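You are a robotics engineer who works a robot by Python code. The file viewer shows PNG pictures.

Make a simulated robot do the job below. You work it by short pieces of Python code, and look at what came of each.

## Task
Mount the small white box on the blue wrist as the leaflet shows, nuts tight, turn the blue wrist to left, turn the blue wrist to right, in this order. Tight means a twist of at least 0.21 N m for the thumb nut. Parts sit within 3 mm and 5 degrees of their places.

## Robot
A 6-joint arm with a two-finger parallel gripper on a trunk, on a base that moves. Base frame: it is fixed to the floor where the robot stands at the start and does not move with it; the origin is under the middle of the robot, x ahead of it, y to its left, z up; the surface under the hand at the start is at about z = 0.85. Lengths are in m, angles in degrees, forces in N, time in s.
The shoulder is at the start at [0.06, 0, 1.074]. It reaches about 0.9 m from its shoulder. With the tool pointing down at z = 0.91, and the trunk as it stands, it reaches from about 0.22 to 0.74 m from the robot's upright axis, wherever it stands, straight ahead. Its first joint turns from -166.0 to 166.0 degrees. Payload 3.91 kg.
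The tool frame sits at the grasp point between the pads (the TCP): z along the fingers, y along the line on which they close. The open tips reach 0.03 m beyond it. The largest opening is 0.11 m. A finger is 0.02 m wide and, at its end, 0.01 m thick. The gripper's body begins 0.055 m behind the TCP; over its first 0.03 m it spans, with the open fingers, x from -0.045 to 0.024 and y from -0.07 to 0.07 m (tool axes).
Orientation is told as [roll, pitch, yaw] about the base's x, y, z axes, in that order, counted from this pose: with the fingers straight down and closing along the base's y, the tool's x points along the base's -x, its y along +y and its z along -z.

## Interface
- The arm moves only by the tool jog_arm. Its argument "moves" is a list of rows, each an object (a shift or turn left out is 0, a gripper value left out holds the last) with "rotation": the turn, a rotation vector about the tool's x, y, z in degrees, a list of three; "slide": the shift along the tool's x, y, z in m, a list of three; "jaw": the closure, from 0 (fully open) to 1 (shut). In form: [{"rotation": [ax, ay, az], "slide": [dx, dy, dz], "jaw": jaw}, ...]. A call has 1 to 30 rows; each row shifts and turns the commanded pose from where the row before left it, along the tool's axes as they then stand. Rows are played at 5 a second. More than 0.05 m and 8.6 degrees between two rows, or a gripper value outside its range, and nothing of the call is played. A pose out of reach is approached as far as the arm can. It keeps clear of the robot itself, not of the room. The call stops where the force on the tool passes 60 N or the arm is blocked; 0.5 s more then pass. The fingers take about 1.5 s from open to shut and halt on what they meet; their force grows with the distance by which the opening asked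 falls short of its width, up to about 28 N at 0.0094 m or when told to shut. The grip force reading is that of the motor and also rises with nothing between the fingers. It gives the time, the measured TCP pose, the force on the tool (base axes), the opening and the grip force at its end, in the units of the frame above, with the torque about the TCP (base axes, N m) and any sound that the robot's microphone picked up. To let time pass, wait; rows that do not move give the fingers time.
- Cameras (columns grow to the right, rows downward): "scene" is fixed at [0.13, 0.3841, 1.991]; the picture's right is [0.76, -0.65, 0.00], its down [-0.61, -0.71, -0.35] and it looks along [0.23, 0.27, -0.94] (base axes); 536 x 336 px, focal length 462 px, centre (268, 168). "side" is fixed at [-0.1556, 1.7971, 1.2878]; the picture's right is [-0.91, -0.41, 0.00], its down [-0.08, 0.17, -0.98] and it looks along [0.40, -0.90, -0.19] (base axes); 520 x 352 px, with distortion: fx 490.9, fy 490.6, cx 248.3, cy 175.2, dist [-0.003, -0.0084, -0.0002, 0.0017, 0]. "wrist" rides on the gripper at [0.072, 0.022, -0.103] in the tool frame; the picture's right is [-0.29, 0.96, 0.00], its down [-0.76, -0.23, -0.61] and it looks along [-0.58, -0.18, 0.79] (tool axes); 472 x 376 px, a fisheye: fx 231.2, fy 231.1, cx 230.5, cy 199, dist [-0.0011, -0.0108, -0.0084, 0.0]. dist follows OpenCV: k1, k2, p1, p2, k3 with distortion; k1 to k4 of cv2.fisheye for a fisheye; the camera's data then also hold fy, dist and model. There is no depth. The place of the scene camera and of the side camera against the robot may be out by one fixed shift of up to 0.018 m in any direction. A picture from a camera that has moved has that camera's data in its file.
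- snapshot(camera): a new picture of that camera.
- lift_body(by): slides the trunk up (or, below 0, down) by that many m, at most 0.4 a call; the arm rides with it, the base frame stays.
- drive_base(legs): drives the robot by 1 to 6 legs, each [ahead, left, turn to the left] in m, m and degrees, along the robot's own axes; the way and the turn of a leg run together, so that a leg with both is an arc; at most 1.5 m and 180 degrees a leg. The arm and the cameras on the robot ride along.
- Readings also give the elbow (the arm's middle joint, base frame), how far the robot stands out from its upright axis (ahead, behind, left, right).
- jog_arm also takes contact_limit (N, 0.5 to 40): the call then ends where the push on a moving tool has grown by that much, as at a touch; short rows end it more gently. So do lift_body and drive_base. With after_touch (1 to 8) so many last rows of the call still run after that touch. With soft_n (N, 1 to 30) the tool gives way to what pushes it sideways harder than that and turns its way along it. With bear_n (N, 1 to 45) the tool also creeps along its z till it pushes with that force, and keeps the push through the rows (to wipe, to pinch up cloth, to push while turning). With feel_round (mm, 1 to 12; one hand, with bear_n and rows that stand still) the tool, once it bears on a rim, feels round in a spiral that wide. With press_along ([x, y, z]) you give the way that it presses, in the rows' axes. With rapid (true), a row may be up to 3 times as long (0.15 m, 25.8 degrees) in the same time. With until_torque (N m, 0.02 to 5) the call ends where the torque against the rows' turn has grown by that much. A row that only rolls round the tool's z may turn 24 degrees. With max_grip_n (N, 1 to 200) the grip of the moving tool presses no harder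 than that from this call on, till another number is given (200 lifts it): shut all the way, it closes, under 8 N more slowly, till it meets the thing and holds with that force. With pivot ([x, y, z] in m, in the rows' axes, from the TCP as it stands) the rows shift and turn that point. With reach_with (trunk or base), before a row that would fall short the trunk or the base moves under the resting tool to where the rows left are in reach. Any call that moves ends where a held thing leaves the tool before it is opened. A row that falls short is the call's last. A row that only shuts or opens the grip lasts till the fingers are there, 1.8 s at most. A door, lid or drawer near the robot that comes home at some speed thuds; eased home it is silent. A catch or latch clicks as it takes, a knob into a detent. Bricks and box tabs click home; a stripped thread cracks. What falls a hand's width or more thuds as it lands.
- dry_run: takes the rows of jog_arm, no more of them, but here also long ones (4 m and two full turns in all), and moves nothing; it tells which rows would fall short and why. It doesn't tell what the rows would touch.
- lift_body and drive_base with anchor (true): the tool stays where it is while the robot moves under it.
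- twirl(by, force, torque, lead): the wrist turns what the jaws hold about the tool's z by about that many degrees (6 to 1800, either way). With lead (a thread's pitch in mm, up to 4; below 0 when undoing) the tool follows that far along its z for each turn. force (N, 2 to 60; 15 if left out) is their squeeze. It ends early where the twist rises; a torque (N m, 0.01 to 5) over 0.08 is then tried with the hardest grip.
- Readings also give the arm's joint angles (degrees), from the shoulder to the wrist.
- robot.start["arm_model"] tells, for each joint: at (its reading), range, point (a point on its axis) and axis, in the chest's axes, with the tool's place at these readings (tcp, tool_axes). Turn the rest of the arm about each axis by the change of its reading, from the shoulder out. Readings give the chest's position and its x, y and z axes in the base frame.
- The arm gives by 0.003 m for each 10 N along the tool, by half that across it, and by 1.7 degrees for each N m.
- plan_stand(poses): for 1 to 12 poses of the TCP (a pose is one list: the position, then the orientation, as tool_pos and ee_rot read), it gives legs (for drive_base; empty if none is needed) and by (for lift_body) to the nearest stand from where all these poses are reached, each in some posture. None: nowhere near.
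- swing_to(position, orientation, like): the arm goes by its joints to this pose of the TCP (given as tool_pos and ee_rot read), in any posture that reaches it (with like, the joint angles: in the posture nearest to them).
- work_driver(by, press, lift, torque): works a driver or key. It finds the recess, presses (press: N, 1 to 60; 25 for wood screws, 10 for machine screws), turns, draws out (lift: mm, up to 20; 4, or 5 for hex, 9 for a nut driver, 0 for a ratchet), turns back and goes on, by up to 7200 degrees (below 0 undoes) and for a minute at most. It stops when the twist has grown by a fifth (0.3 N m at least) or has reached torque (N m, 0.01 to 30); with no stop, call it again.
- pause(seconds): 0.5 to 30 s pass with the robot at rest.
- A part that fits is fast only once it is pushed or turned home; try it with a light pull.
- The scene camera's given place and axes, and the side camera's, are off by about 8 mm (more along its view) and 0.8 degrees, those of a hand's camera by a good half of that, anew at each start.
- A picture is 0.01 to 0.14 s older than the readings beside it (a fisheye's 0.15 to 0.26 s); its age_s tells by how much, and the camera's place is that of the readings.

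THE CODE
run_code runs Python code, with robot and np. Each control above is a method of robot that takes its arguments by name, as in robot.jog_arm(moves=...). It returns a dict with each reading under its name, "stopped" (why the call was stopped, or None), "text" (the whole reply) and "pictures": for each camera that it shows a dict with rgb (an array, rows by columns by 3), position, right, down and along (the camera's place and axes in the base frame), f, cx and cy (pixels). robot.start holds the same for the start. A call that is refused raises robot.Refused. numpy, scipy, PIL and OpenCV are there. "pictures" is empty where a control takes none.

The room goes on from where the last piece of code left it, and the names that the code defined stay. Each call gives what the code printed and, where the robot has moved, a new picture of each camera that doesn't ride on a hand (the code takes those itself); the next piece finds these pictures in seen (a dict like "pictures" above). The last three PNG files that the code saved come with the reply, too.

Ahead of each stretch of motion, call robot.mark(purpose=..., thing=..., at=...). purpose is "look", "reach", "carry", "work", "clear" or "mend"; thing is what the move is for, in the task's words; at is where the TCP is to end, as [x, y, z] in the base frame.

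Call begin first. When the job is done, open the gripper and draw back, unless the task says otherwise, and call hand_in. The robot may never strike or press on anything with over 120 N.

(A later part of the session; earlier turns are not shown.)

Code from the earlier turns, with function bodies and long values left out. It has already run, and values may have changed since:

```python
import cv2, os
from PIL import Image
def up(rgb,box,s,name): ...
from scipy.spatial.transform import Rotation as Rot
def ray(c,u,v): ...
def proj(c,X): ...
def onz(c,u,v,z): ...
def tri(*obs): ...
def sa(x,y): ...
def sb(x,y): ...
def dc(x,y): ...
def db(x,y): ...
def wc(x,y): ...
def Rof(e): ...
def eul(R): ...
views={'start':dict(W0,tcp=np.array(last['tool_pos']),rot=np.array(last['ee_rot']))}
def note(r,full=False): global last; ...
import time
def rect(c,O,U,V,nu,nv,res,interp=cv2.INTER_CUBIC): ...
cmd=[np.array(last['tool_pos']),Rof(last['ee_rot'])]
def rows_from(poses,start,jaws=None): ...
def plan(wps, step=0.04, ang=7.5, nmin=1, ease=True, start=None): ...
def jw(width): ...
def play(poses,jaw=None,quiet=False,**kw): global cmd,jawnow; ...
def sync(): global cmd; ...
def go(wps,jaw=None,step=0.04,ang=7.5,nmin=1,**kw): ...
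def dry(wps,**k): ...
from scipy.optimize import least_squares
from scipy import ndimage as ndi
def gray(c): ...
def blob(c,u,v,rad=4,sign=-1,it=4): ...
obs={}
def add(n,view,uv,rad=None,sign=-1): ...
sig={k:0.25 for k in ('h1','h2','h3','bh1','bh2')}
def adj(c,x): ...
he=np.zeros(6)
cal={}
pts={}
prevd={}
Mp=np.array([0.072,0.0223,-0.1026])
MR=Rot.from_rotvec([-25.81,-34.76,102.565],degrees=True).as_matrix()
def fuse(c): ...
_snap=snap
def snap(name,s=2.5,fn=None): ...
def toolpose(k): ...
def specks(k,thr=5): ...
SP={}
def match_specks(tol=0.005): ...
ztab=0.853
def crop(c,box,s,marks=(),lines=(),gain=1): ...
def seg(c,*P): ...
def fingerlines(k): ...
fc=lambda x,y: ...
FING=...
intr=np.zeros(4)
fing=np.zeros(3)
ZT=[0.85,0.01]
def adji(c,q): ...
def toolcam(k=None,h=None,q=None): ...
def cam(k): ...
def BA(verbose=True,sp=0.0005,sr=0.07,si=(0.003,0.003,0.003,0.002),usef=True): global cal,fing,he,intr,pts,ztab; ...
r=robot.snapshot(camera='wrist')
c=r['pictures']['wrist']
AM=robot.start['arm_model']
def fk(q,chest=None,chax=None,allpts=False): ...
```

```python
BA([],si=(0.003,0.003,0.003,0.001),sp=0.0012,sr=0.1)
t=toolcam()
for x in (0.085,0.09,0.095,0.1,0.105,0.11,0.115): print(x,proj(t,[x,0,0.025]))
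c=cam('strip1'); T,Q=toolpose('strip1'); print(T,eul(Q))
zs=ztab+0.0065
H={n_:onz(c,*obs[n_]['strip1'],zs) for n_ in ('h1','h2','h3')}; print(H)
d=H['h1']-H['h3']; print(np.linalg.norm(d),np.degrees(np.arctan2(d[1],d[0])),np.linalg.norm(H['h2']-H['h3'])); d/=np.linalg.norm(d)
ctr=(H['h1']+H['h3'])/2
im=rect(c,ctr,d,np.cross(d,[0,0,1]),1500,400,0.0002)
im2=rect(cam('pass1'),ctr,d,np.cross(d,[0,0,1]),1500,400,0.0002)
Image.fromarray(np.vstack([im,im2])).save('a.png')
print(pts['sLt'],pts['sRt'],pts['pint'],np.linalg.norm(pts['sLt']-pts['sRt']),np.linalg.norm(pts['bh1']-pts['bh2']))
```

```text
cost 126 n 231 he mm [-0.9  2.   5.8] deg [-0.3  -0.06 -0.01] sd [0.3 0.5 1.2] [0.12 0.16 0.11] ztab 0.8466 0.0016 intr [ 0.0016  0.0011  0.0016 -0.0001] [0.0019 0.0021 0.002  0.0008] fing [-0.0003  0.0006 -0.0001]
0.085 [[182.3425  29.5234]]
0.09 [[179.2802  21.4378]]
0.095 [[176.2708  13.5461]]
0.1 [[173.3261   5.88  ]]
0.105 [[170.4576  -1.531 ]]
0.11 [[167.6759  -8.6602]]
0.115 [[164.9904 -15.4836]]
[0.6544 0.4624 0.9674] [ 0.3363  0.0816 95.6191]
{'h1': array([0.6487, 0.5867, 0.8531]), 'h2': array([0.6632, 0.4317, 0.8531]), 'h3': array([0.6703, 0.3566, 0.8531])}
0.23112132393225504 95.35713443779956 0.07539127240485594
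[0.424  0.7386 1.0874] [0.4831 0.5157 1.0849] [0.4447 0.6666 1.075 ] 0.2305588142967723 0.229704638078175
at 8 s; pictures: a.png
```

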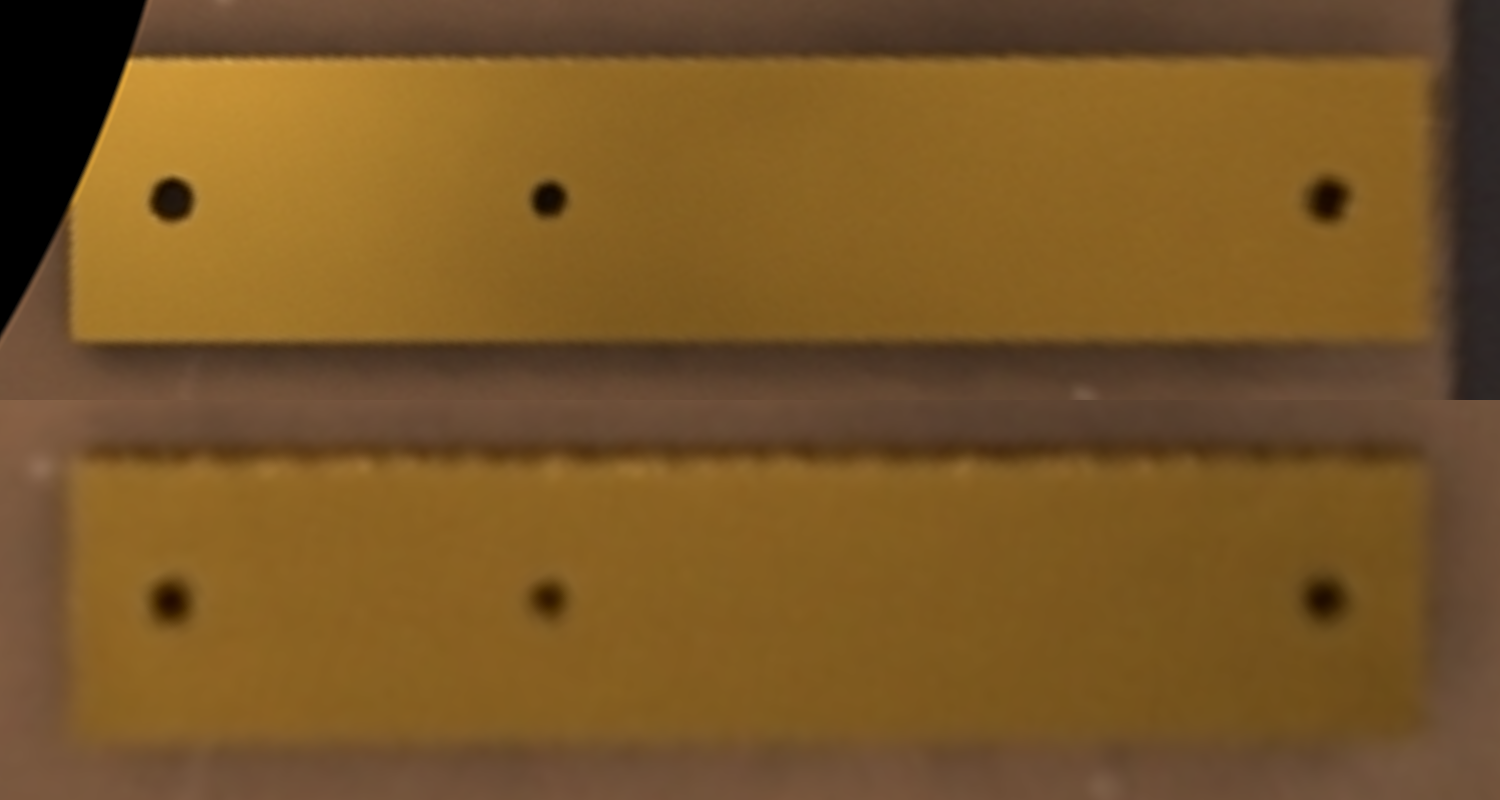

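```python
r=go([[0.6607,0.4545,0.889,-0.3,0,95.3]],jaw=jw(0.072),step=0.03)
time.sleep(0.3); v=snap('strip2')
```

```text
t: 9.2
tool_pos: [0.661, 0.4554, 0.888]
ee_rot: [-0.2, 0.0, 95.1]
contact_force: [0.0, -0.4, 0.9]
ft_torque: [-0.02, 0.0, -0.04]
width: 0.0717
grip_force: 0.1
joint angles: [-0.4, 68.7, 0.0, 40.7, -0.1, 70.4, -94.6]
elbow: [0.3521, 0.4517, 1.2328]
joints allow a turn about the tool's z of: [260.0, -70.0]
robot x, y, heading: [-0.0333, 0.4482, 0.1]
chest position: [-0.035, 0.4507, 1.0744]
rows 4 stopped None err mm [ 0.3  0.9 -1. ] rot err [-0.0091  0.0996 -0.2   ]
at 9 s; pictures: scene, side, w.png
```

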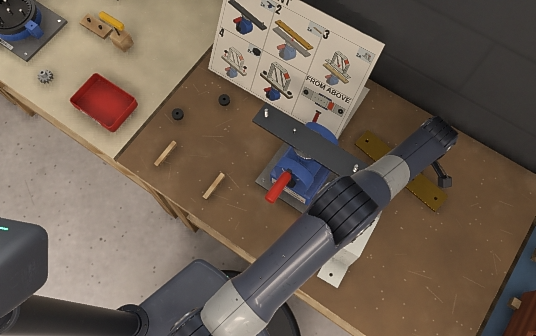

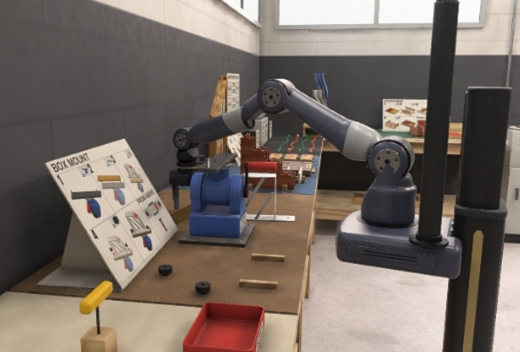

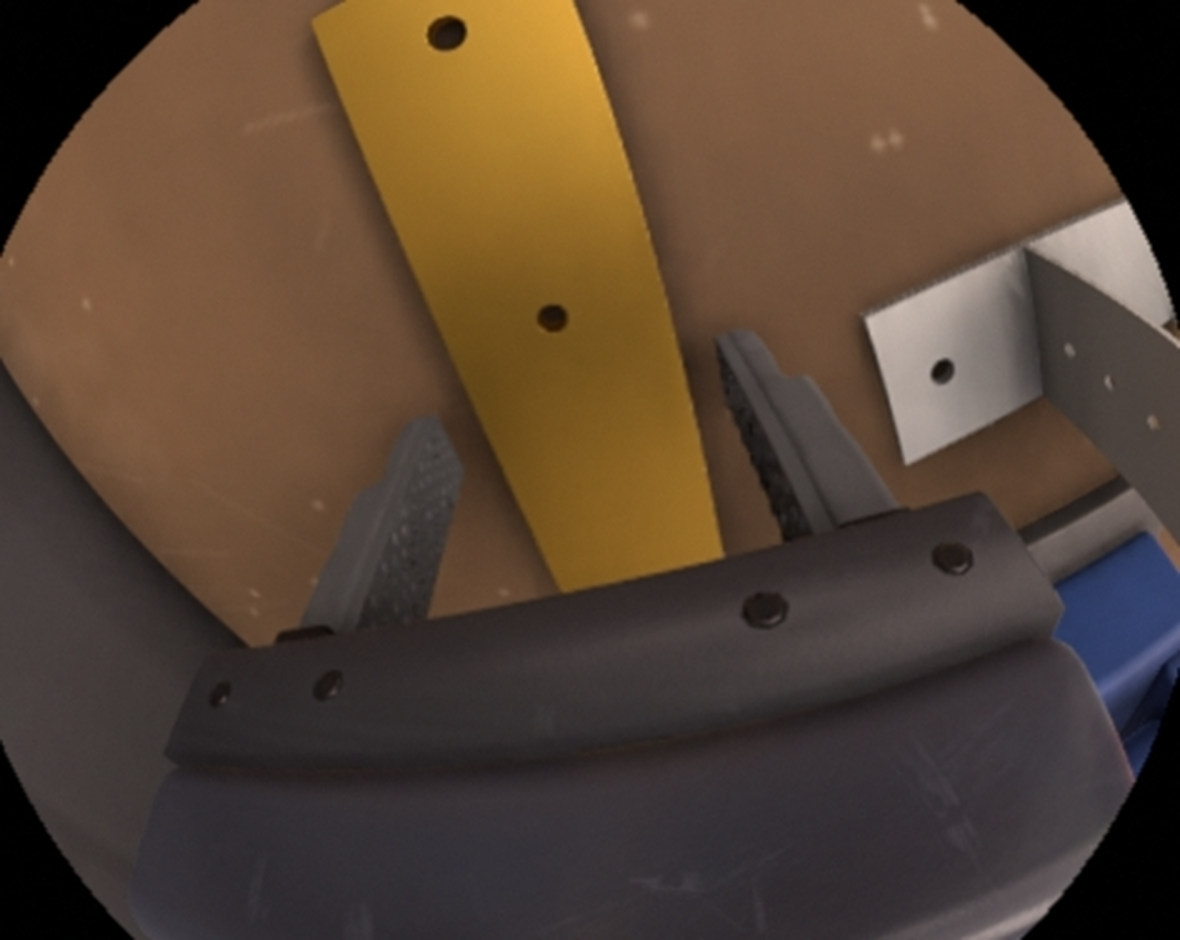

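```python
def ellipse(c,u,v,r0,r1,sign=1,outer=False,n=48):
    g=gray(c); P=[]
    for _ in range(2):
        P=[]
        for a in np.linspace(0,2*np.pi,n,endpoint=False):
            rs=np.arange(r0,r1,0.1); pr=ndi.map_coordinates(g,[v+rs*np.sin(a),u+rs*np.cos(a)],order=3,mode='nearest')
            d=sign*np.gradient(pr); i=np.argmax(d)
            if 0<i<len(rs)-1: P.append((u+rs[i]*np.cos(a),v+rs[i]*np.sin(a)))
        P=np.array(P,np.float32); e=cv2.fitEllipse(P); u,v=e[0]
    return e,P
for n_,p,rr in (('h3',wc(447,33),(5,11)),('h2',wc(552,318),(4,9)),('bh2',wc(942,370),(3,8))):
    e,_=ellipse(views['strip2'],*p,*rr); print(e); add(n_,'strip2',e[0])
match_specks(0.005)
BA(['h1','h2','h3','bh2'],si=(0.003,0.003,0.003,0.001),sp=0.0012,sr=0.1)
T,Q=toolpose('strip2'); print(T,eul(Q))
for n_ in ('h1','h2','h3'): print(n_,Q.T@(pts[n_]-T))
print('tips over table',T[2]-0.03-ztab)
```

```text
((178.2438201904297, 12.895772933959961), (13.661046981811523, 16.15396499633789), 70.70986938476562)
((220.53492736816406, 126.86489868164062), (11.001970291137695, 11.896197319030762), 94.70097351074219)
((376.67449951171875, 148.2510528564453), (8.54351806640625, 10.573460578918457), 31.755125045776367)
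specks 38 {'start': 50, 'stand': 51, 'pass1': 43, 'strip1': 18, 'S': 112, 'strip2': 12}
cost 138 n 261 he mm [-1.   2.   5.4] deg [-0.33  0.   -0.02] sd [0.3 0.5 1.2] [0.12 0.14 0.11] ztab 0.8458 0.0013 intr [ 0.0017  0.0014  0.0017 -0.0003] [0.0017 0.0019 0.0019 0.0008] fing [-0.0003  0.0007 -0.0001]
D 11 rms 0.24 [-14.3   6.1 -12.7] [0.12 0.22 0.28]
S 53 rms 0.22 [-7.  -5.8  2.7] [-0.34  0.21  0.54]
pass1 34 rms 0.22 [-0.1  0.6 -2.5] [ 0.02  0.03 -0.06]
stand 33 rms 0.21 [-0.7  2.5 -0.6] [0.06 0.02 0.06]
start 30 rms 0.17 [ 0.8 -0.4 -1.1] [-0.03 -0.04 -0.03]
strip1 18 rms 0.07 [ 0.1 -1.4  2.7] [-0.01 -0.04  0.06]
strip2 10 rms 0.08 [ 0.  -1.3  1.6] [-0.01  0.01 -0.  ]
h3 [0.6704 0.3573 0.8543] [0.9 0.8 1.6] max res 0.2
h1 [0.6488 0.5869 0.8531] [0.8 0.9 1.5] max res 0.2
h2 [0.6635 0.4321 0.8529] [0.8 0.8 1.6] max res 0.1
bh2 [0.5518 0.4661 0.849 ] [0.7 0.7 1.4] max res 0.4
[0.6609 0.4544 0.8898] [-0.2064  0.0755 95.1147]
h1 [-0.1331  0.0004  0.0366]
h2 [ 0.0224 -0.0004  0.0369]
h3 [ 0.0975 -0.0007  0.0357]
tips over table 0.01405776827704519
at 9 s; pictures: none, as the robot has not moved
```

```python
def here(dx=0,dy=0,dz=0,dr=0,dp=0,dyaw=0):
    return list(np.r_[cmd[0]+[dx,dy,dz],eul(cmd[1])+[dr,dp,dyaw]])
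r=go([here(0.0002,0,-0.013,dyaw=0.15)],step=0.003,contact_limit=3)
if not r['stopped']:
    r=play([tuple(cmd)],jaw=[1.0])
    time.sleep(0.3); v=snap('strip3')
```

```text
t: 10.8
tool_pos: [0.6601, 0.4554, 0.8804]
ee_rot: [-0.2, 0.0, 95.1]
contact_force: [0.6, 0.2, 0.2]
ft_torque: [0.02, 0.01, -0.01]
width: 0.0717
grip_force: 0.0
joint angles: [-0.4, 69.3, 0.0, 40.9, -0.1, 69.5, -94.6]
elbow: [0.3534, 0.4505, 1.2307]
joints allow a turn about the tool's z of: [260.0, -70.0]
robot x, y, heading: [-0.0333, 0.4482, 0.1]
chest position: [-0.0351, 0.4507, 1.0743]
stopped in row 6: the force on the tool changed by as much as was asked; the commanded pose now lies on the row's line, as far along as the tool got
rows 6 stopped stopped in row 6: the force on the tool changed by as much as was asked; the commanded pose now lies on the row's line, as far along as the tool got err mm [-0.8  0.9  4.4] rot err [-0.0092  0.0996 -0.35  ]
at 11 s; pictures: scene, side
```

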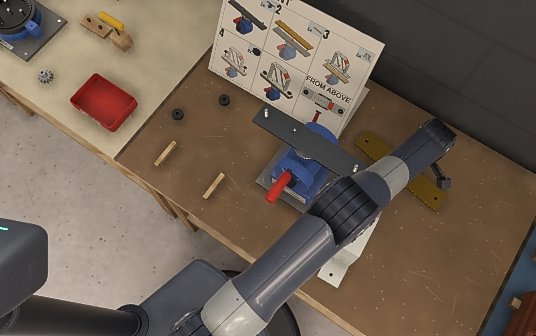

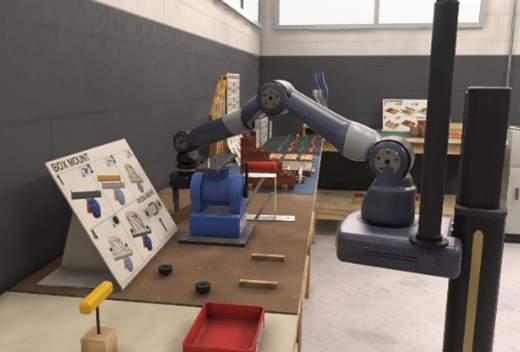

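```python
v=snap('strip3')
for n_,rr in (('h3',(5,11)),('h2',(4,9)),('bh2',(3,8))):
    p=proj(cam('strip3'),pts[n_])[0]
    e,_=ellipse(v,*p,*rr); print(p,e); add(n_,'strip3',e[0])
match_specks(0.005)
BA(['h1','h2','h3','bh2'],si=(0.003,0.003,0.003,0.001),sp=0.0012,sr=0.1)
T,Q=toolpose('strip3'); print(T,eul(Q)); print('tips over table',T[2]-0.03-ztab)
Image.fromarray(crop(v,(110,110,380,260),5,lines=fingerlines('strip3'),gain=1.7)).save('a.png')
```

```text
[173.365   10.3794] ((173.76695251464844, 10.220093727111816), (14.897078514099121, 17.93086814880371), 67.01324462890625)
[219.0083 131.8978] ((220.48495483398438, 134.409423828125), (11.409276962280273, 13.245368003845215), 103.3797836303711)
[382.5012 153.6954] ((385.26983642578125, 156.5481719970703), (8.416096687316895, 11.340768814086914), 36.43950653076172)
specks 38 {'start': 50, 'stand': 51, 'pass1': 43, 'strip1': 18, 'S': 112, 'strip2': 12, 'strip3': 9}
cost 143 n 275 he mm [-1.   2.   5.5] deg [-0.34  0.   -0.02] sd [0.3 0.5 1.1] [0.12 0.14 0.11] ztab 0.8468 0.0013 intr [ 0.0015  0.0013  0.0016 -0.0003] [0.0016 0.0019 0.0019 0.0008] fing [-0.0003  0.0007 -0.0001]
D 11 rms 0.24 [-13.7   4.7 -12.8] [0.1  0.21 0.28]
S 53 rms 0.22 [-6.6 -5.7  2. ] [-0.34  0.21  0.54]
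pass1 34 rms 0.21 [-0.1  0.6 -2.2] [ 0.02  0.04 -0.07]
stand 33 rms 0.21 [-0.6  2.3 -0.4] [0.06 0.01 0.06]
start 30 rms 0.18 [ 1.  -0.1 -1. ] [-0.02 -0.04 -0.03]
strip1 18 rms 0.07 [-0.2 -1.2  3.3] [-0.01 -0.04  0.06]
strip2 10 rms 0.08 [-0.3 -1.1  2.5] [-0.01  0.02 -0.01]
strip3 7 rms 0.04 [ 0.4 -0.4 -2. ] [-0.02 -0.02  0.02]
h3 [0.67   0.3576 0.8553] [0.8 0.8 1.5] max res 0.2
h1 [0.6484 0.5869 0.8541] [0.7 0.8 1.4] max res 0.2
h2 [0.6631 0.4323 0.8539] [0.7 0.7 1.4] max res 0.1
bh2 [0.5516 0.4663 0.8501] [0.7 0.6 1.3] max res 0.3
[0.661  0.4544 0.8782] [-0.2032  0.097  95.1147]
tips over table 0.0014665972387575277
at 11 s; pictures: w.png, a.png
```

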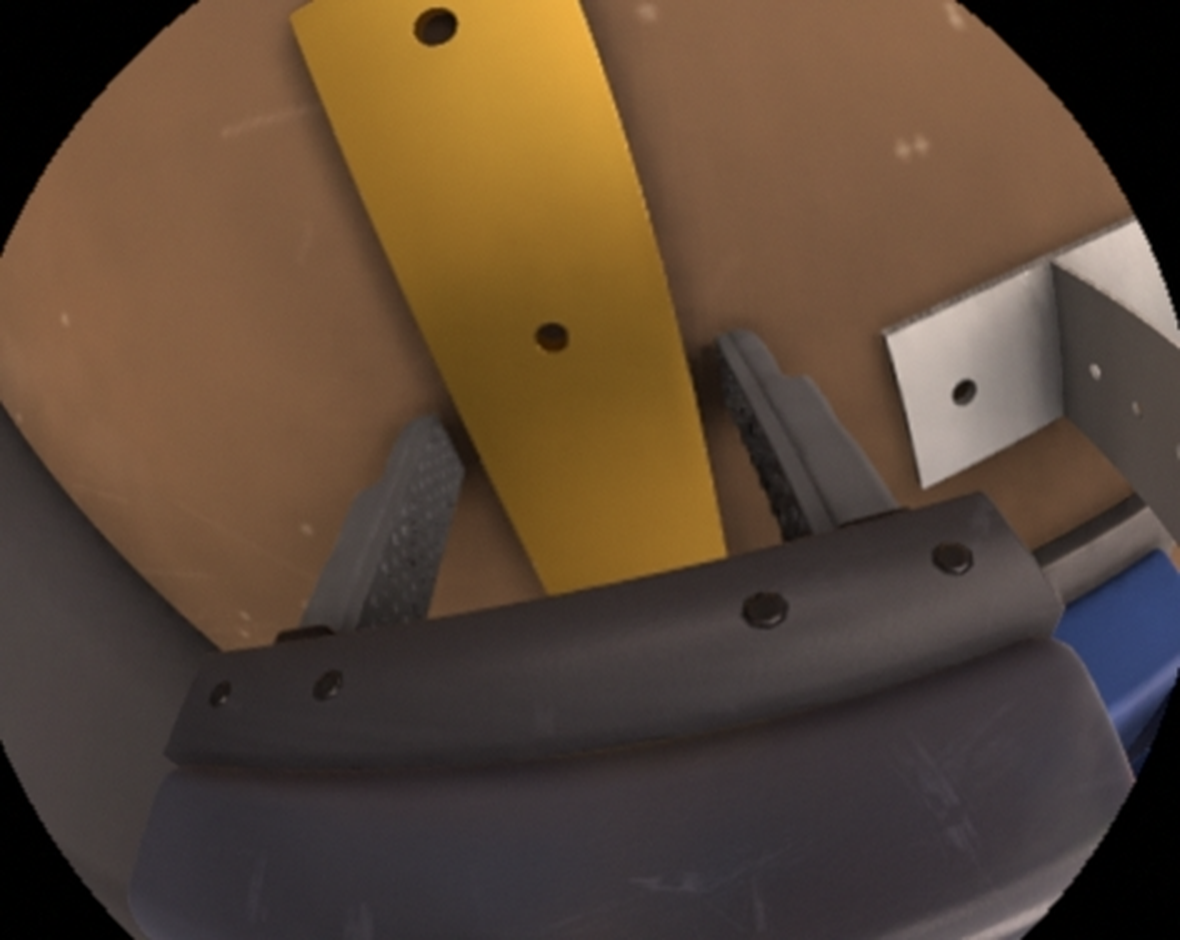

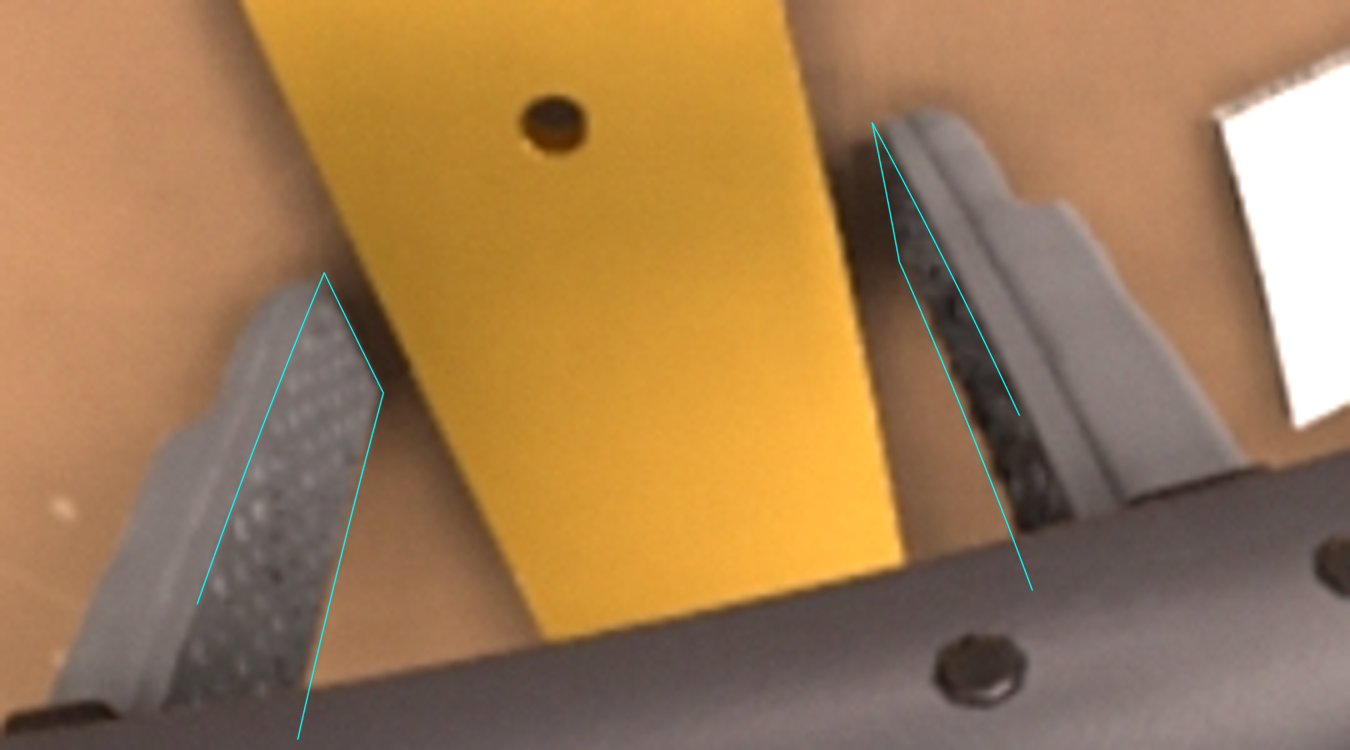

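```python
r=play([tuple(cmd)],jaw=[1.0])
F0=np.array(r['contact_force']);M0=np.array(r['ft_torque'])
def go(wps,jaw=None,step=0.04,ang=7.5,nmin=1,still=0,**kw):
    P_=plan(wps,step,ang,nmin); return play(P_+[P_[-1]]*still,jaw,**kw)
if 0.05<r['width']<0.06:
    robot.mark(purpose='carry',thing='yellow strip of the leaflet',at=[0.449,0.645,1.095])
    r=go([[0.661,0.44,0.96,-0.2,0,95.1]],step=0.025,still=2)
    v=snap('strip4')
```

```text
t: 11.8
tool_pos: [0.6599, 0.4555, 0.8807]
ee_rot: [-0.2, 0.1, 95.5]
contact_force: [-1.0, 0.5, 0.5]
mean force: [-0.17, 0.5, -0.08]
ft_torque: [0.03, -0.04, 0.03]
width: 0.0557
grip_force: 27.7
joint angles: [-0.4, 69.3, 0.0, 40.9, -0.1, 69.6, -95.1]
elbow: [0.3549, 0.4525, 1.231]
joints allow a turn about the tool's z of: [260.0, -70.0]
robot x, y, heading: [-0.0333, 0.4482, 0.1]
chest position: [-0.0352, 0.4507, 1.0744]
rows 1 stopped None err mm [-0.2  0.1  0.3] rot err [-0.0996 -0.0092  0.4   ]
t: 13.1
tool_pos: [0.6618, 0.4407, 0.9547]
ee_rot: [-0.1, 0.2, 95.5]
contact_force: [0.4, -0.3, -0.4]
ft_torque: [0.03, 0.0, -0.07]
width: 0.0124
grip_force: 0.0
joint angles: [0.9, 64.0, 0.0, 38.2, -0.1, 77.6, -96.4]
elbow: [0.339, 0.4457, 1.2625]
joints allow a turn about the tool's z of: [260.0, -70.0]
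robot x, y, heading: [-0.0333, 0.4481, 0.1]
chest position: [-0.0351, 0.4506, 1.0743]
stopped in row 5: the held thing left the tool; the commanded pose is now the measured one
rows 7 stopped stopped in row 5: the held thing left the tool; the commanded pose is now the measured one err mm [ 0.8  0.7 -5.3] rot err [-0.2084  0.0811  0.3998]
at 13 s; pictures: scene, side, w.png
```

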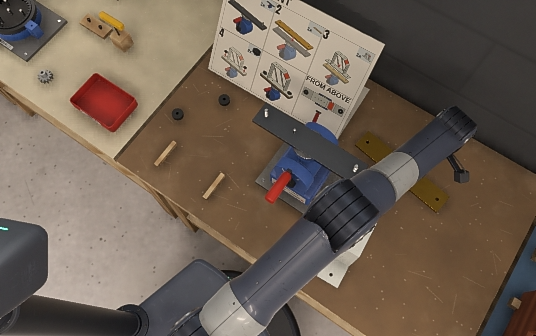

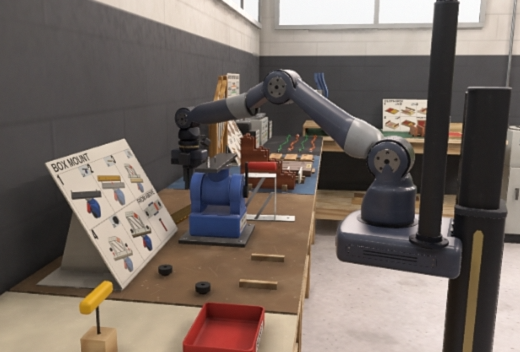

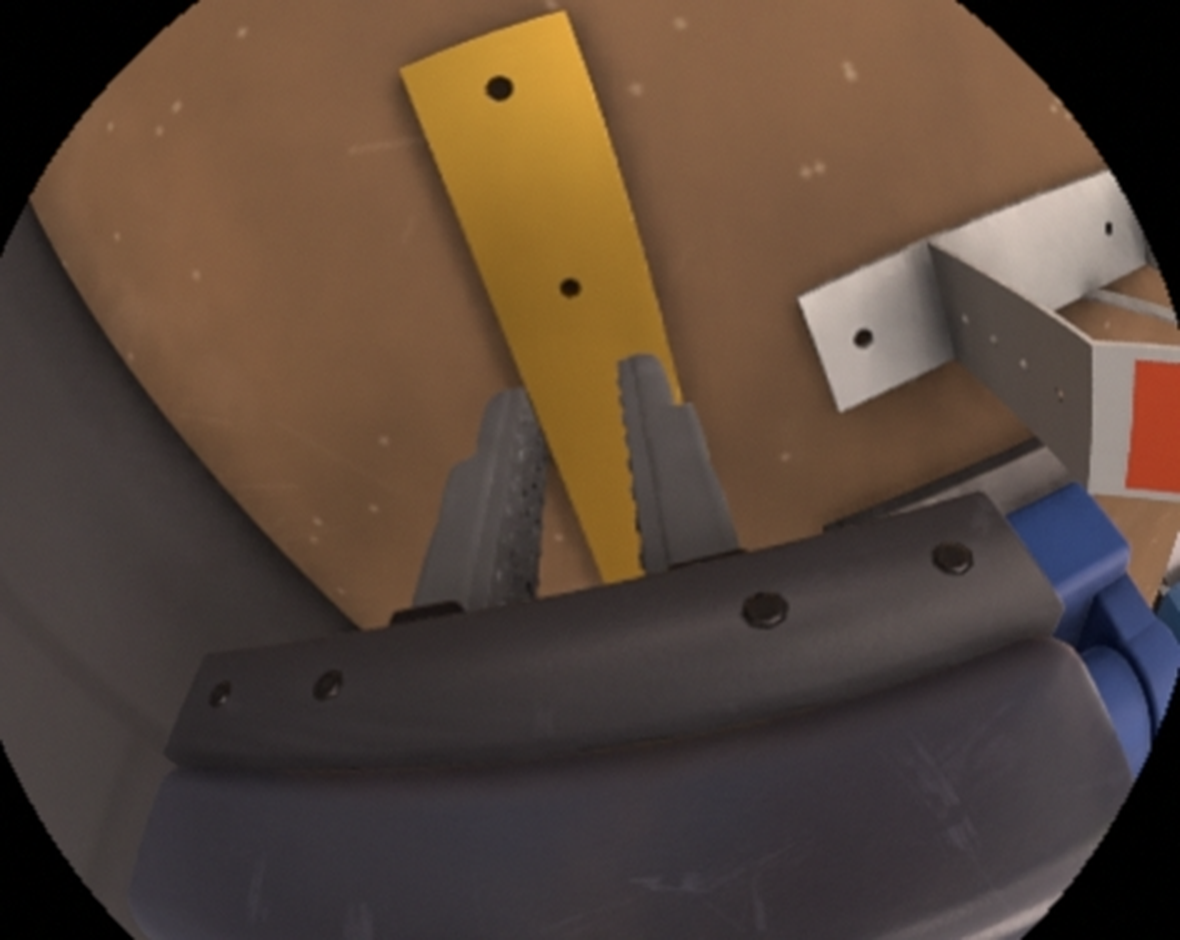

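```python
v=views['strip4']
add('bh2','strip4',wc(863,338),6); add('b3','strip4',wc(798,297)); add('b4','strip4',wc(841,413))
import inspect
LOOSE={'strip1':5,'strip2':5,'strip4':10}
src='''
def BA(verbose=True,sp=0.0007,sr=0.08,si=(0.002,0.002,0.002,0.001),usef=True):
    global he,cal,pts,ztab,intr,fing
    names=[n for n in obs if len(obs[n])>=2]; vs=sorted({v for n in names for v in obs[n]})
    X0=np.array([pts[n] if (n in pts and n[0]!='k') else tri(*[(cam(v),*uv) for v,uv in obs[n].items()])[0] for n in names])
    idx={v:[i for i,n in enumerate(names) if v in obs[n]] for v in vs}
    UV={v:np.array([obs[names[i]][v] for i in idx[v]]) for v in vs}
    SG={v:np.array([sig.get((names[i],v),sig.get(names[i],0.22 if names[i].startswith('k') else 0.6)) for i in idx[v]])[:,None] for v in vs}
    tab=[i for i,n in enumerate(names) if n.startswith('k')]
    for i in tab: X0[i]=np.mean([onz(cam(v),*uv,ztab) for v,uv in obs[names[i]].items()],0)
    nv=len(vs);G=14
    def cams(x): return {v:(adji(adj(views[v],x[G+6*j:G+6+6*j]+x[:6]),x[7:11]) if 'tcp' in views[v] else adj(views[v],x[G+6*j:G+6+6*j])) for j,v in enumerate(vs)}
    def f(x):
        X=x[G+6*nv:].reshape(-1,3); cs=cams(x); out=[x[:3]/0.004,x[3:6]/np.radians(0.35),[(x[6]-ZT[0])/ZT[1]],x[7:11]/np.array(si),x[11:14]/np.array([0.0005,0.0006,0.0006])]
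        if usef:
            F=np.array([[a[0]*(0.01+x[11]),a[1]*(a[2]/2+x[12]),0.03+x[13]] for a,_ in FING])
            out.append(((proj(toolcam(None,x[:6],x[7:11]),F)-np.array([b for _,b in FING]))/0.7).ravel())
        for j,v in enumerate(vs):
            d=x[G+6*j:G+6+6*j]
            out+= [d[:3]/sp/LOOSE.get(v,1),d[3:]/np.radians(sr)/LOOSE.get(v,1)**.5] if 'tcp' in views[v] else [d[:3]/0.012,d[3:]/np.radians(0.6)]
            e=((proj(cs[v],X[idx[v]])-UV[v])/SG[v]).ravel(); out.append(np.sign(e)*np.sqrt(6*np.log1p(e*e/6)))
        out.append((X[tab,2]-x[6])/0.0002)
        return np.concatenate(out)
    x0=np.r_[he,ztab,intr,fing,np.zeros(6*nv),X0.ravel()]
    for j,v in enumerate(vs):
        if v in prevd: x0[G+6*j:G+6+6*j]=prevd[v]
    m=len(f(x0)); Sx=np.zeros((m,len(x0)),bool); Sx[:,:G]=True; r=G+(2*len(FING) if usef else 0)
    for j,v in enumerate(vs):
        Sx[r:r+6+2*len(idx[v]),G+6*j:G+6+6*j]=True; r+=6
        for i in idx[v]: Sx[r:r+2,G+6*nv+3*i:G+6*nv+3*i+3]=True; r+=2
    for i in tab: Sx[r,G+6*nv+3*i+2]=True; r+=1
    groups=[[i] for i in range(G)]+[list(range(G+a,G+6*nv,6)) for a in range(6)]+[list(range(G+6*nv+a,len(x0),3)) for a in range(3)]
    def jac(x):
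        f0=f(x); J=np.zeros((m,len(x)))
        for g in groups:
            y=x.copy(); y[g]+=1e-7; J[:,g]=((f(y)-f0)/1e-7)[:,None]*Sx[:,g]
        return J
    s=least_squares(f,x0,jac=jac,x_scale=0.001,method='trf',max_nfev=40,ftol=1e-5); x=s.x
    he=x[:6];ztab=x[6];intr=x[7:11];fing=x[11:14];cal=cams(x);X=x[G+6*nv:].reshape(-1,3);pts=dict(zip(names,X))
    for j,v in enumerate(vs): prevd[v]=x[G+6*j:G+6+6*j]
    cov=np.linalg.inv(s.jac.T@s.jac); sd=np.sqrt(np.diag(cov))
    print('cost %.0f n %d'%(2*s.cost,len(s.fun)-len(x)),'he mm',np.round(he[:3]*1000,1),'deg',np.round(np.degrees(he[3:]),2),'sd',np.round(sd[:3]*1000,1),np.round(np.degrees(sd[3:6]),2),'ztab %.4f %.4f'%(ztab,sd[6]),'intr',intr,'fing',fing)
    for j,v in enumerate(vs):
        e=proj(cal[v],X[idx[v]])-UV[v]; d=prevd[v]; c=views[v]; C=np.stack([c['right'],c['down'],c['along']],1)
        print(v,len(e),'rms %.2f'%np.sqrt((e**2).mean()),np.round(C@d[:3]*1000,1),np.round(np.degrees(C@d[3:]),2))
    for i,n in enumerate(names):
        if not n.startswith('k') and (verbose is True or n in verbose): print(n,X[i],np.round(sd[G+6*nv+3*i:][:3]*1000,1),'max res %.1f'%max(np.linalg.norm(proj(cal[v],X[i])[0]-uv) for v,uv in obs[n].items()))
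'''
exec(src)
BA([]); match_specks(0.005); BA()
c=cam('strip4'); zs=pts['h2'][2]
h3=onz(c,*blob(c,*wc(499,88),7),zs);h2=onz(c,*blob(c,*wc(570,288),6),zs); print(h3,h2)
Sn=dict(cam('S'),rgb=seen['scene']['rgb'])
for n_ in ('h1','h2','h3'): print(n_,onz(Sn,*blob(Sn,*obs[n_]['S'],3),zs))
Image.fromarray(np.hstack([crop(views['strip3'],(205,119,235,149),20,gain=2.5),crop(views['strip3'],(160,0,190,30),20,gain=2.5),crop(views['strip3'],(370,141,400,171),20,gain=1.5)])).save('a.png')
```

```text
cost 127 n 281 he mm [-0.9  1.9  4.5] deg [-0.37 -0.09  0.03] sd [0.3 0.5 1.2] [0.1  0.12 0.09] ztab 0.8504 0.0013 intr [ 0.001   0.0006  0.0008 -0.0003] fing [-0.0003  0.001  -0.0001]
D 11 rms 0.23 [-12.    1.4 -11.6] [0.08 0.13 0.23]
S 53 rms 0.22 [-8.2 -5.7  1.8] [-0.34  0.1   0.47]
pass1 34 rms 0.21 [-0.3  0.  -0.8] [-0.02  0.03 -0.04]
stand 33 rms 0.20 [-0.1  1.   0.2] [ 0.06 -0.01  0.06]
start 30 rms 0.18 [ 0.7 -0.2 -0.1] [-0.01 -0.07 -0.04]
strip1 18 rms 0.08 [-0.9 -1.5  5.6] [-0.04 -0.06  0.07]
strip2 10 rms 0.08 [-0.8 -1.3  4.9] [-0.04  0.04  0.  ]
strip3 7 rms 0.04 [-0.2 -0.7  0.3] [-0.02 -0.02  0.02]
strip4 3 rms 0.07 [-0.6 -0.6  0.1] [-0.01  0.01  0.  ]
specks 41 {'start': 50, 'stand': 51, 'pass1': 43, 'strip1': 18, 'S': 112, 'strip2': 12, 'strip3': 9, 'strip4': 19}
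cost 131 n 313 he mm [-0.8  1.9  4.5] deg [-0.39 -0.1   0.03] sd [0.3 0.5 1.2] [0.1  0.12 0.09] ztab 0.8503 0.0012 intr [ 0.0009  0.0006  0.0011 -0.0004] fing [-0.0003  0.0011 -0.0001]
D 11 rms 0.23 [-12.1   1.5 -11.6] [0.08 0.13 0.24]
S 55 rms 0.22 [-8.4 -5.8  2. ] [-0.34  0.09  0.48]
pass1 37 rms 0.20 [-0.3  0.  -0.8] [-0.01  0.04 -0.04]
stand 33 rms 0.20 [-0.1  1.   0.2] [ 0.06 -0.    0.07]
start 30 rms 0.18 [ 0.7 -0.2 -0.1] [-0.01 -0.07 -0.04]
strip1 18 rms 0.07 [-1.  -1.5  5.6] [-0.04 -0.07  0.06]
strip2 10 rms 0.08 [-0.9 -1.3  5. ] [-0.04  0.04 -0.01]
strip3 7 rms 0.05 [-0.2 -0.7  0.3] [-0.02 -0.02  0.01]
strip4 17 rms 0.06 [-0.6 -1.   1.4] [ 0.   -0.14  0.05]
h3 [0.6691 0.3569 0.859 ] [0.7 0.7 1.5] max res 0.2
h1 [0.6478 0.5857 0.8578] [0.7 0.8 1.4] max res 0.2
h2 [0.6623 0.4314 0.8574] [0.7 0.7 1.4] max res 0.2
bh1 [0.3346 0.39   0.8545] [0.8 0.7 1.5] max res 0.1
bh2 [0.551  0.4654 0.8537] [0.6 0.6 1.3] max res 0.3
nut1 [0.4317 0.9275 0.8683] [1.5 1.6 2.5] max res 0.3
nut2 [0.3071 0.9759 0.8672] [1.4 1.9 2.5] max res 1.0
sRt [0.4824 0.5152 1.0878] [0.8 0.7 1.6] max res 1.2
sLt [0.4234 0.7376 1.0903] [1.4 1.  2.1] max res 0.4
pint [0.444  0.6658 1.0779] [1.4 0.9 2. ] max res 0.4
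pNL [0.3932 0.7489 1.0644] [1.3 1.  2.2] max res 0.5
pNR [0.4619 0.4918 1.0656] [0.7 0.7 1.7] max res 0.8
pFR [0.5142 0.5057 1.0651] [0.9 0.7 2.4] max res 0.4
b3 [0.5796 0.4449 0.8542] [0.8 0.7 1.9] max res 0.5
b4 [0.5607 0.4982 0.8549] [0.7 0.8 1.6] max res 0.6
b1 [0.3064 0.4092 0.8538] [1. 1. 2.] max res 0.5
b2 [0.3245 0.3569 0.8547] [1.2 1.  2.7] max res 0.2
t1 [0.3619 0.4287 0.9907] [0.9 0.9 1.7] max res 0.5
t2 [0.3811 0.3778 0.991 ] [1.  0.9 1.8] max res 0.5
[0.6704 0.3531 0.8574] [0.6627 0.4278 0.8574]
h1 [0.6468 0.582  0.8574]
h2 [0.6652 0.4171 0.8574]
h3 [0.6707 0.3529 0.8574]
at 13 s; pictures: a.png
```

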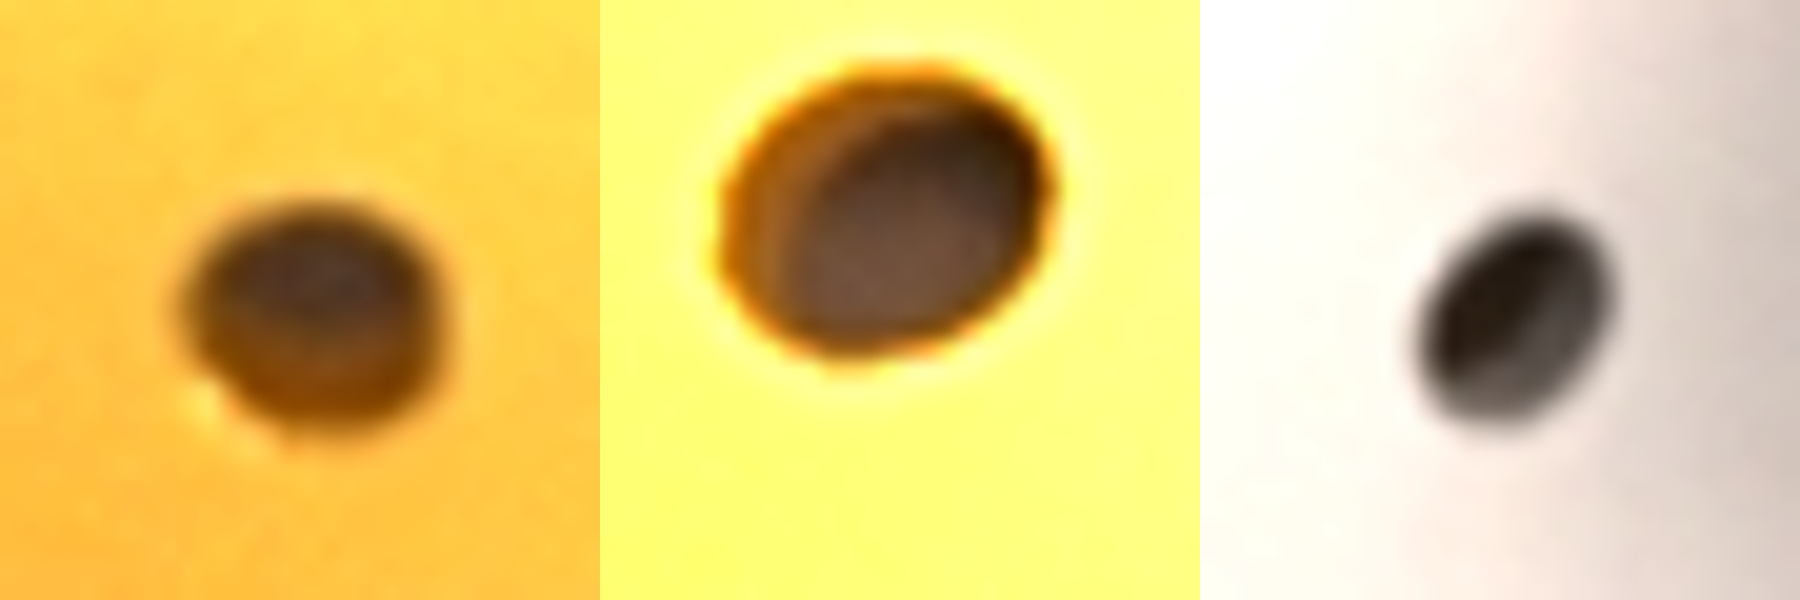

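```python
robot.mark(purpose='mend',thing='yellow strip of the leaflet',at=[0.659,0.468,0.880])
P_=plan([[0.659,0.4678,0.915,-0.2,0,95.7],[0.659,0.4678,0.885,-0.2,0,95.7]],step=0.012)
r=play(P_+[P_[-1]],jaw=[jw(0.074)]*(len(P_)+1))
v=snap('strip5')
for n_,rr in (('bh2',(3,8)),):
    p=proj(cam('strip5'),pts[n_])[0]
    e,_=ellipse(v,*p,*rr); print(p,e); add(n_,'strip5',e[0])
c=cam('strip5'); p=proj(c,h2)[0]; e,_=ellipse(v,*p,4,9); T,Q=toolpose('strip5'); print(Q.T@(onz(c,*e[0],0.858)-T))
```

```text
t: 15.6
tool_pos: [0.6585, 0.4679, 0.8841]
ee_rot: [-0.2, -0.1, 95.6]
contact_force: [-0.4, -0.5, -0.3]
ft_torque: [0.0, 0.04, 0.01]
width: 0.0741
grip_force: 0.1
joint angles: [-1.5, 68.7, 0.0, 41.6, 0.2, 69.4, -94.0]
elbow: [0.3534, 0.4607, 1.2354]
joints allow a turn about the tool's z of: [260.0, -70.0]
robot x, y, heading: [-0.0333, 0.4482, 0.1]
chest position: [-0.0351, 0.4507, 1.0744]
rows 10 stopped None err mm [-0.5  0.1 -0.9] rot err [ 0.0995  0.0098 -0.1   ]
[383.3403 137.2776] ((381.8290100097656, 138.213623046875), (9.073362350463867, 11.814493179321289), 26.427810668945312)
[ 0.0405 -0.0005  0.026 ]
at 16 s; pictures: scene, side, w.png
```

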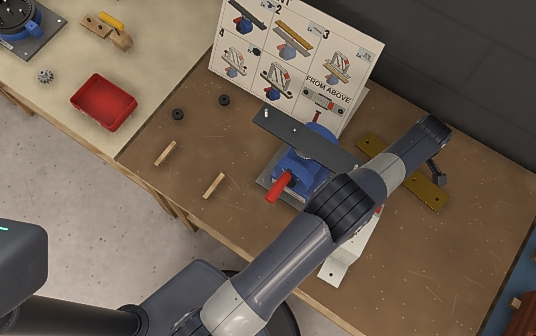

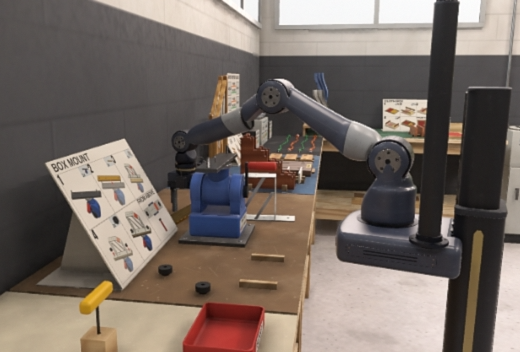

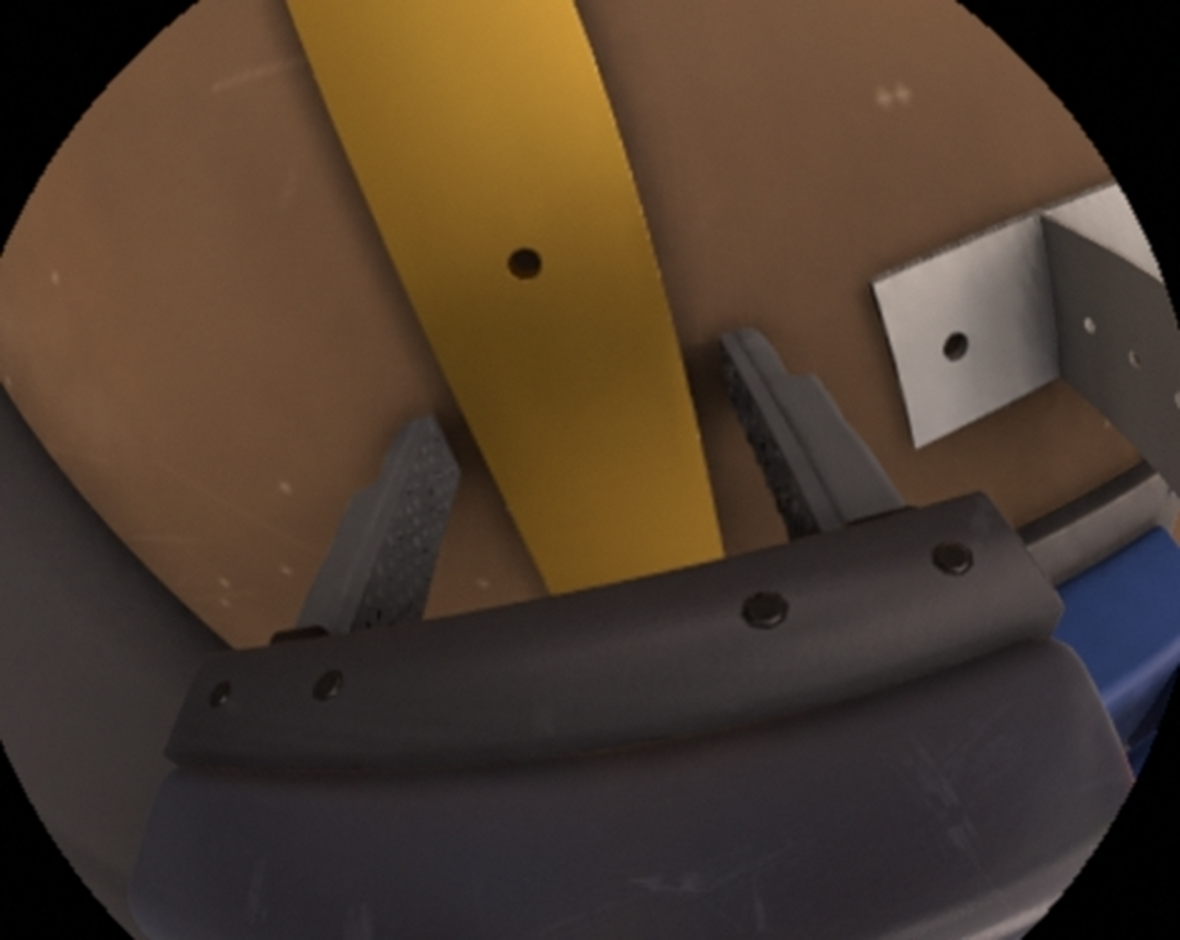

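```python
r=go([here(0.0002,0,-0.0047)],step=0.002,jaw=jw(0.066))
r=play([tuple(cmd)]*2,jaw=[1.0]*2)
v=snap('strip6',fn='a.png')
if 0.05<r['width']<0.06:
    robot.mark(purpose='carry',thing='yellow strip of the leaflet',at=[0.453,0.626,1.096])
    r=go([here(0,0,0.016)],step=0.005,still=3)
    v=snap('strip7')
    for k in ('strip6','strip7'): print(ellipse(views[k],*wc(525,268),4,9)[0])
```

```text
t: 17.0
tool_pos: [0.658, 0.468, 0.8809]
ee_rot: [-0.1, 0.1, 95.6]
contact_force: [0.0, -0.3, 2.5]
ft_torque: [0.01, 0.1, 0.03]
width: 0.0649
grip_force: 0.3
joint angles: [-1.5, 69.2, 0.0, 41.3, 0.0, 69.5, -94.0]
elbow: [0.3519, 0.4568, 1.232]
joints allow a turn about the tool's z of: [260.0, -70.0]
robot x, y, heading: [-0.0333, 0.4481, 0.1]
chest position: [-0.0353, 0.4507, 1.0744]
rows 4 stopped None err mm [-1.2  0.2  0.6] rot err [-0.1094  0.0897 -0.1001]
t: 18.0
tool_pos: [0.6583, 0.468, 0.8809]
ee_rot: [-0.1, 0.0, 95.6]
contact_force: [2.9, -0.6, 2.0]
mean force: [1.11, -0.34, 2.13]
ft_torque: [0.24, 0.12, 0.09]
width: 0.0558
grip_force: 28.1
joint angles: [-1.5, 69.1, 0.0, 41.3, 0.1, 69.5, -94.1]
elbow: [0.3519, 0.4568, 1.232]
joints allow a turn about the tool's z of: [260.0, -70.0]
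robot x, y, heading: [-0.0332, 0.4481, 0.1]
chest position: [-0.0351, 0.4506, 1.0744]
rows 2 stopped None err mm [-0.9  0.2  0.6] rot err [-0.0098  0.0995 -0.1   ]
t: 19.7
tool_pos: [0.6593, 0.4666, 0.8958]
ee_rot: [-0.2, 0.0, 95.6]
contact_force: [-0.5, -0.3, -3.0]
mean force: [0.05, -0.01, -3.07]
ft_torque: [0.0, -0.02, 0.01]
width: 0.0558
grip_force: 27.8
joint angles: [-1.5, 67.7, 0.0, 41.2, 0.1, 70.9, -94.1]
elbow: [0.3483, 0.4581, 1.2402]
joints allow a turn about the tool's z of: [260.0, -70.0]
robot x, y, heading: [-0.0333, 0.4482, 0.1]
chest position: [-0.0349, 0.4507, 1.0743]
rows 8 stopped None err mm [ 0.1 -1.2 -0.5] rot err [-0.   0.  -0.1]
((210.55245971679688, 108.64628601074219), (12.242591857910156, 13.816075325012207), 96.7546157836914)
((210.57659912109375, 108.6922607421875), (12.193243026733398, 13.969486236572266), 100.14581298828125)
at 20 s; pictures: scene, side, a.png, w.png
```

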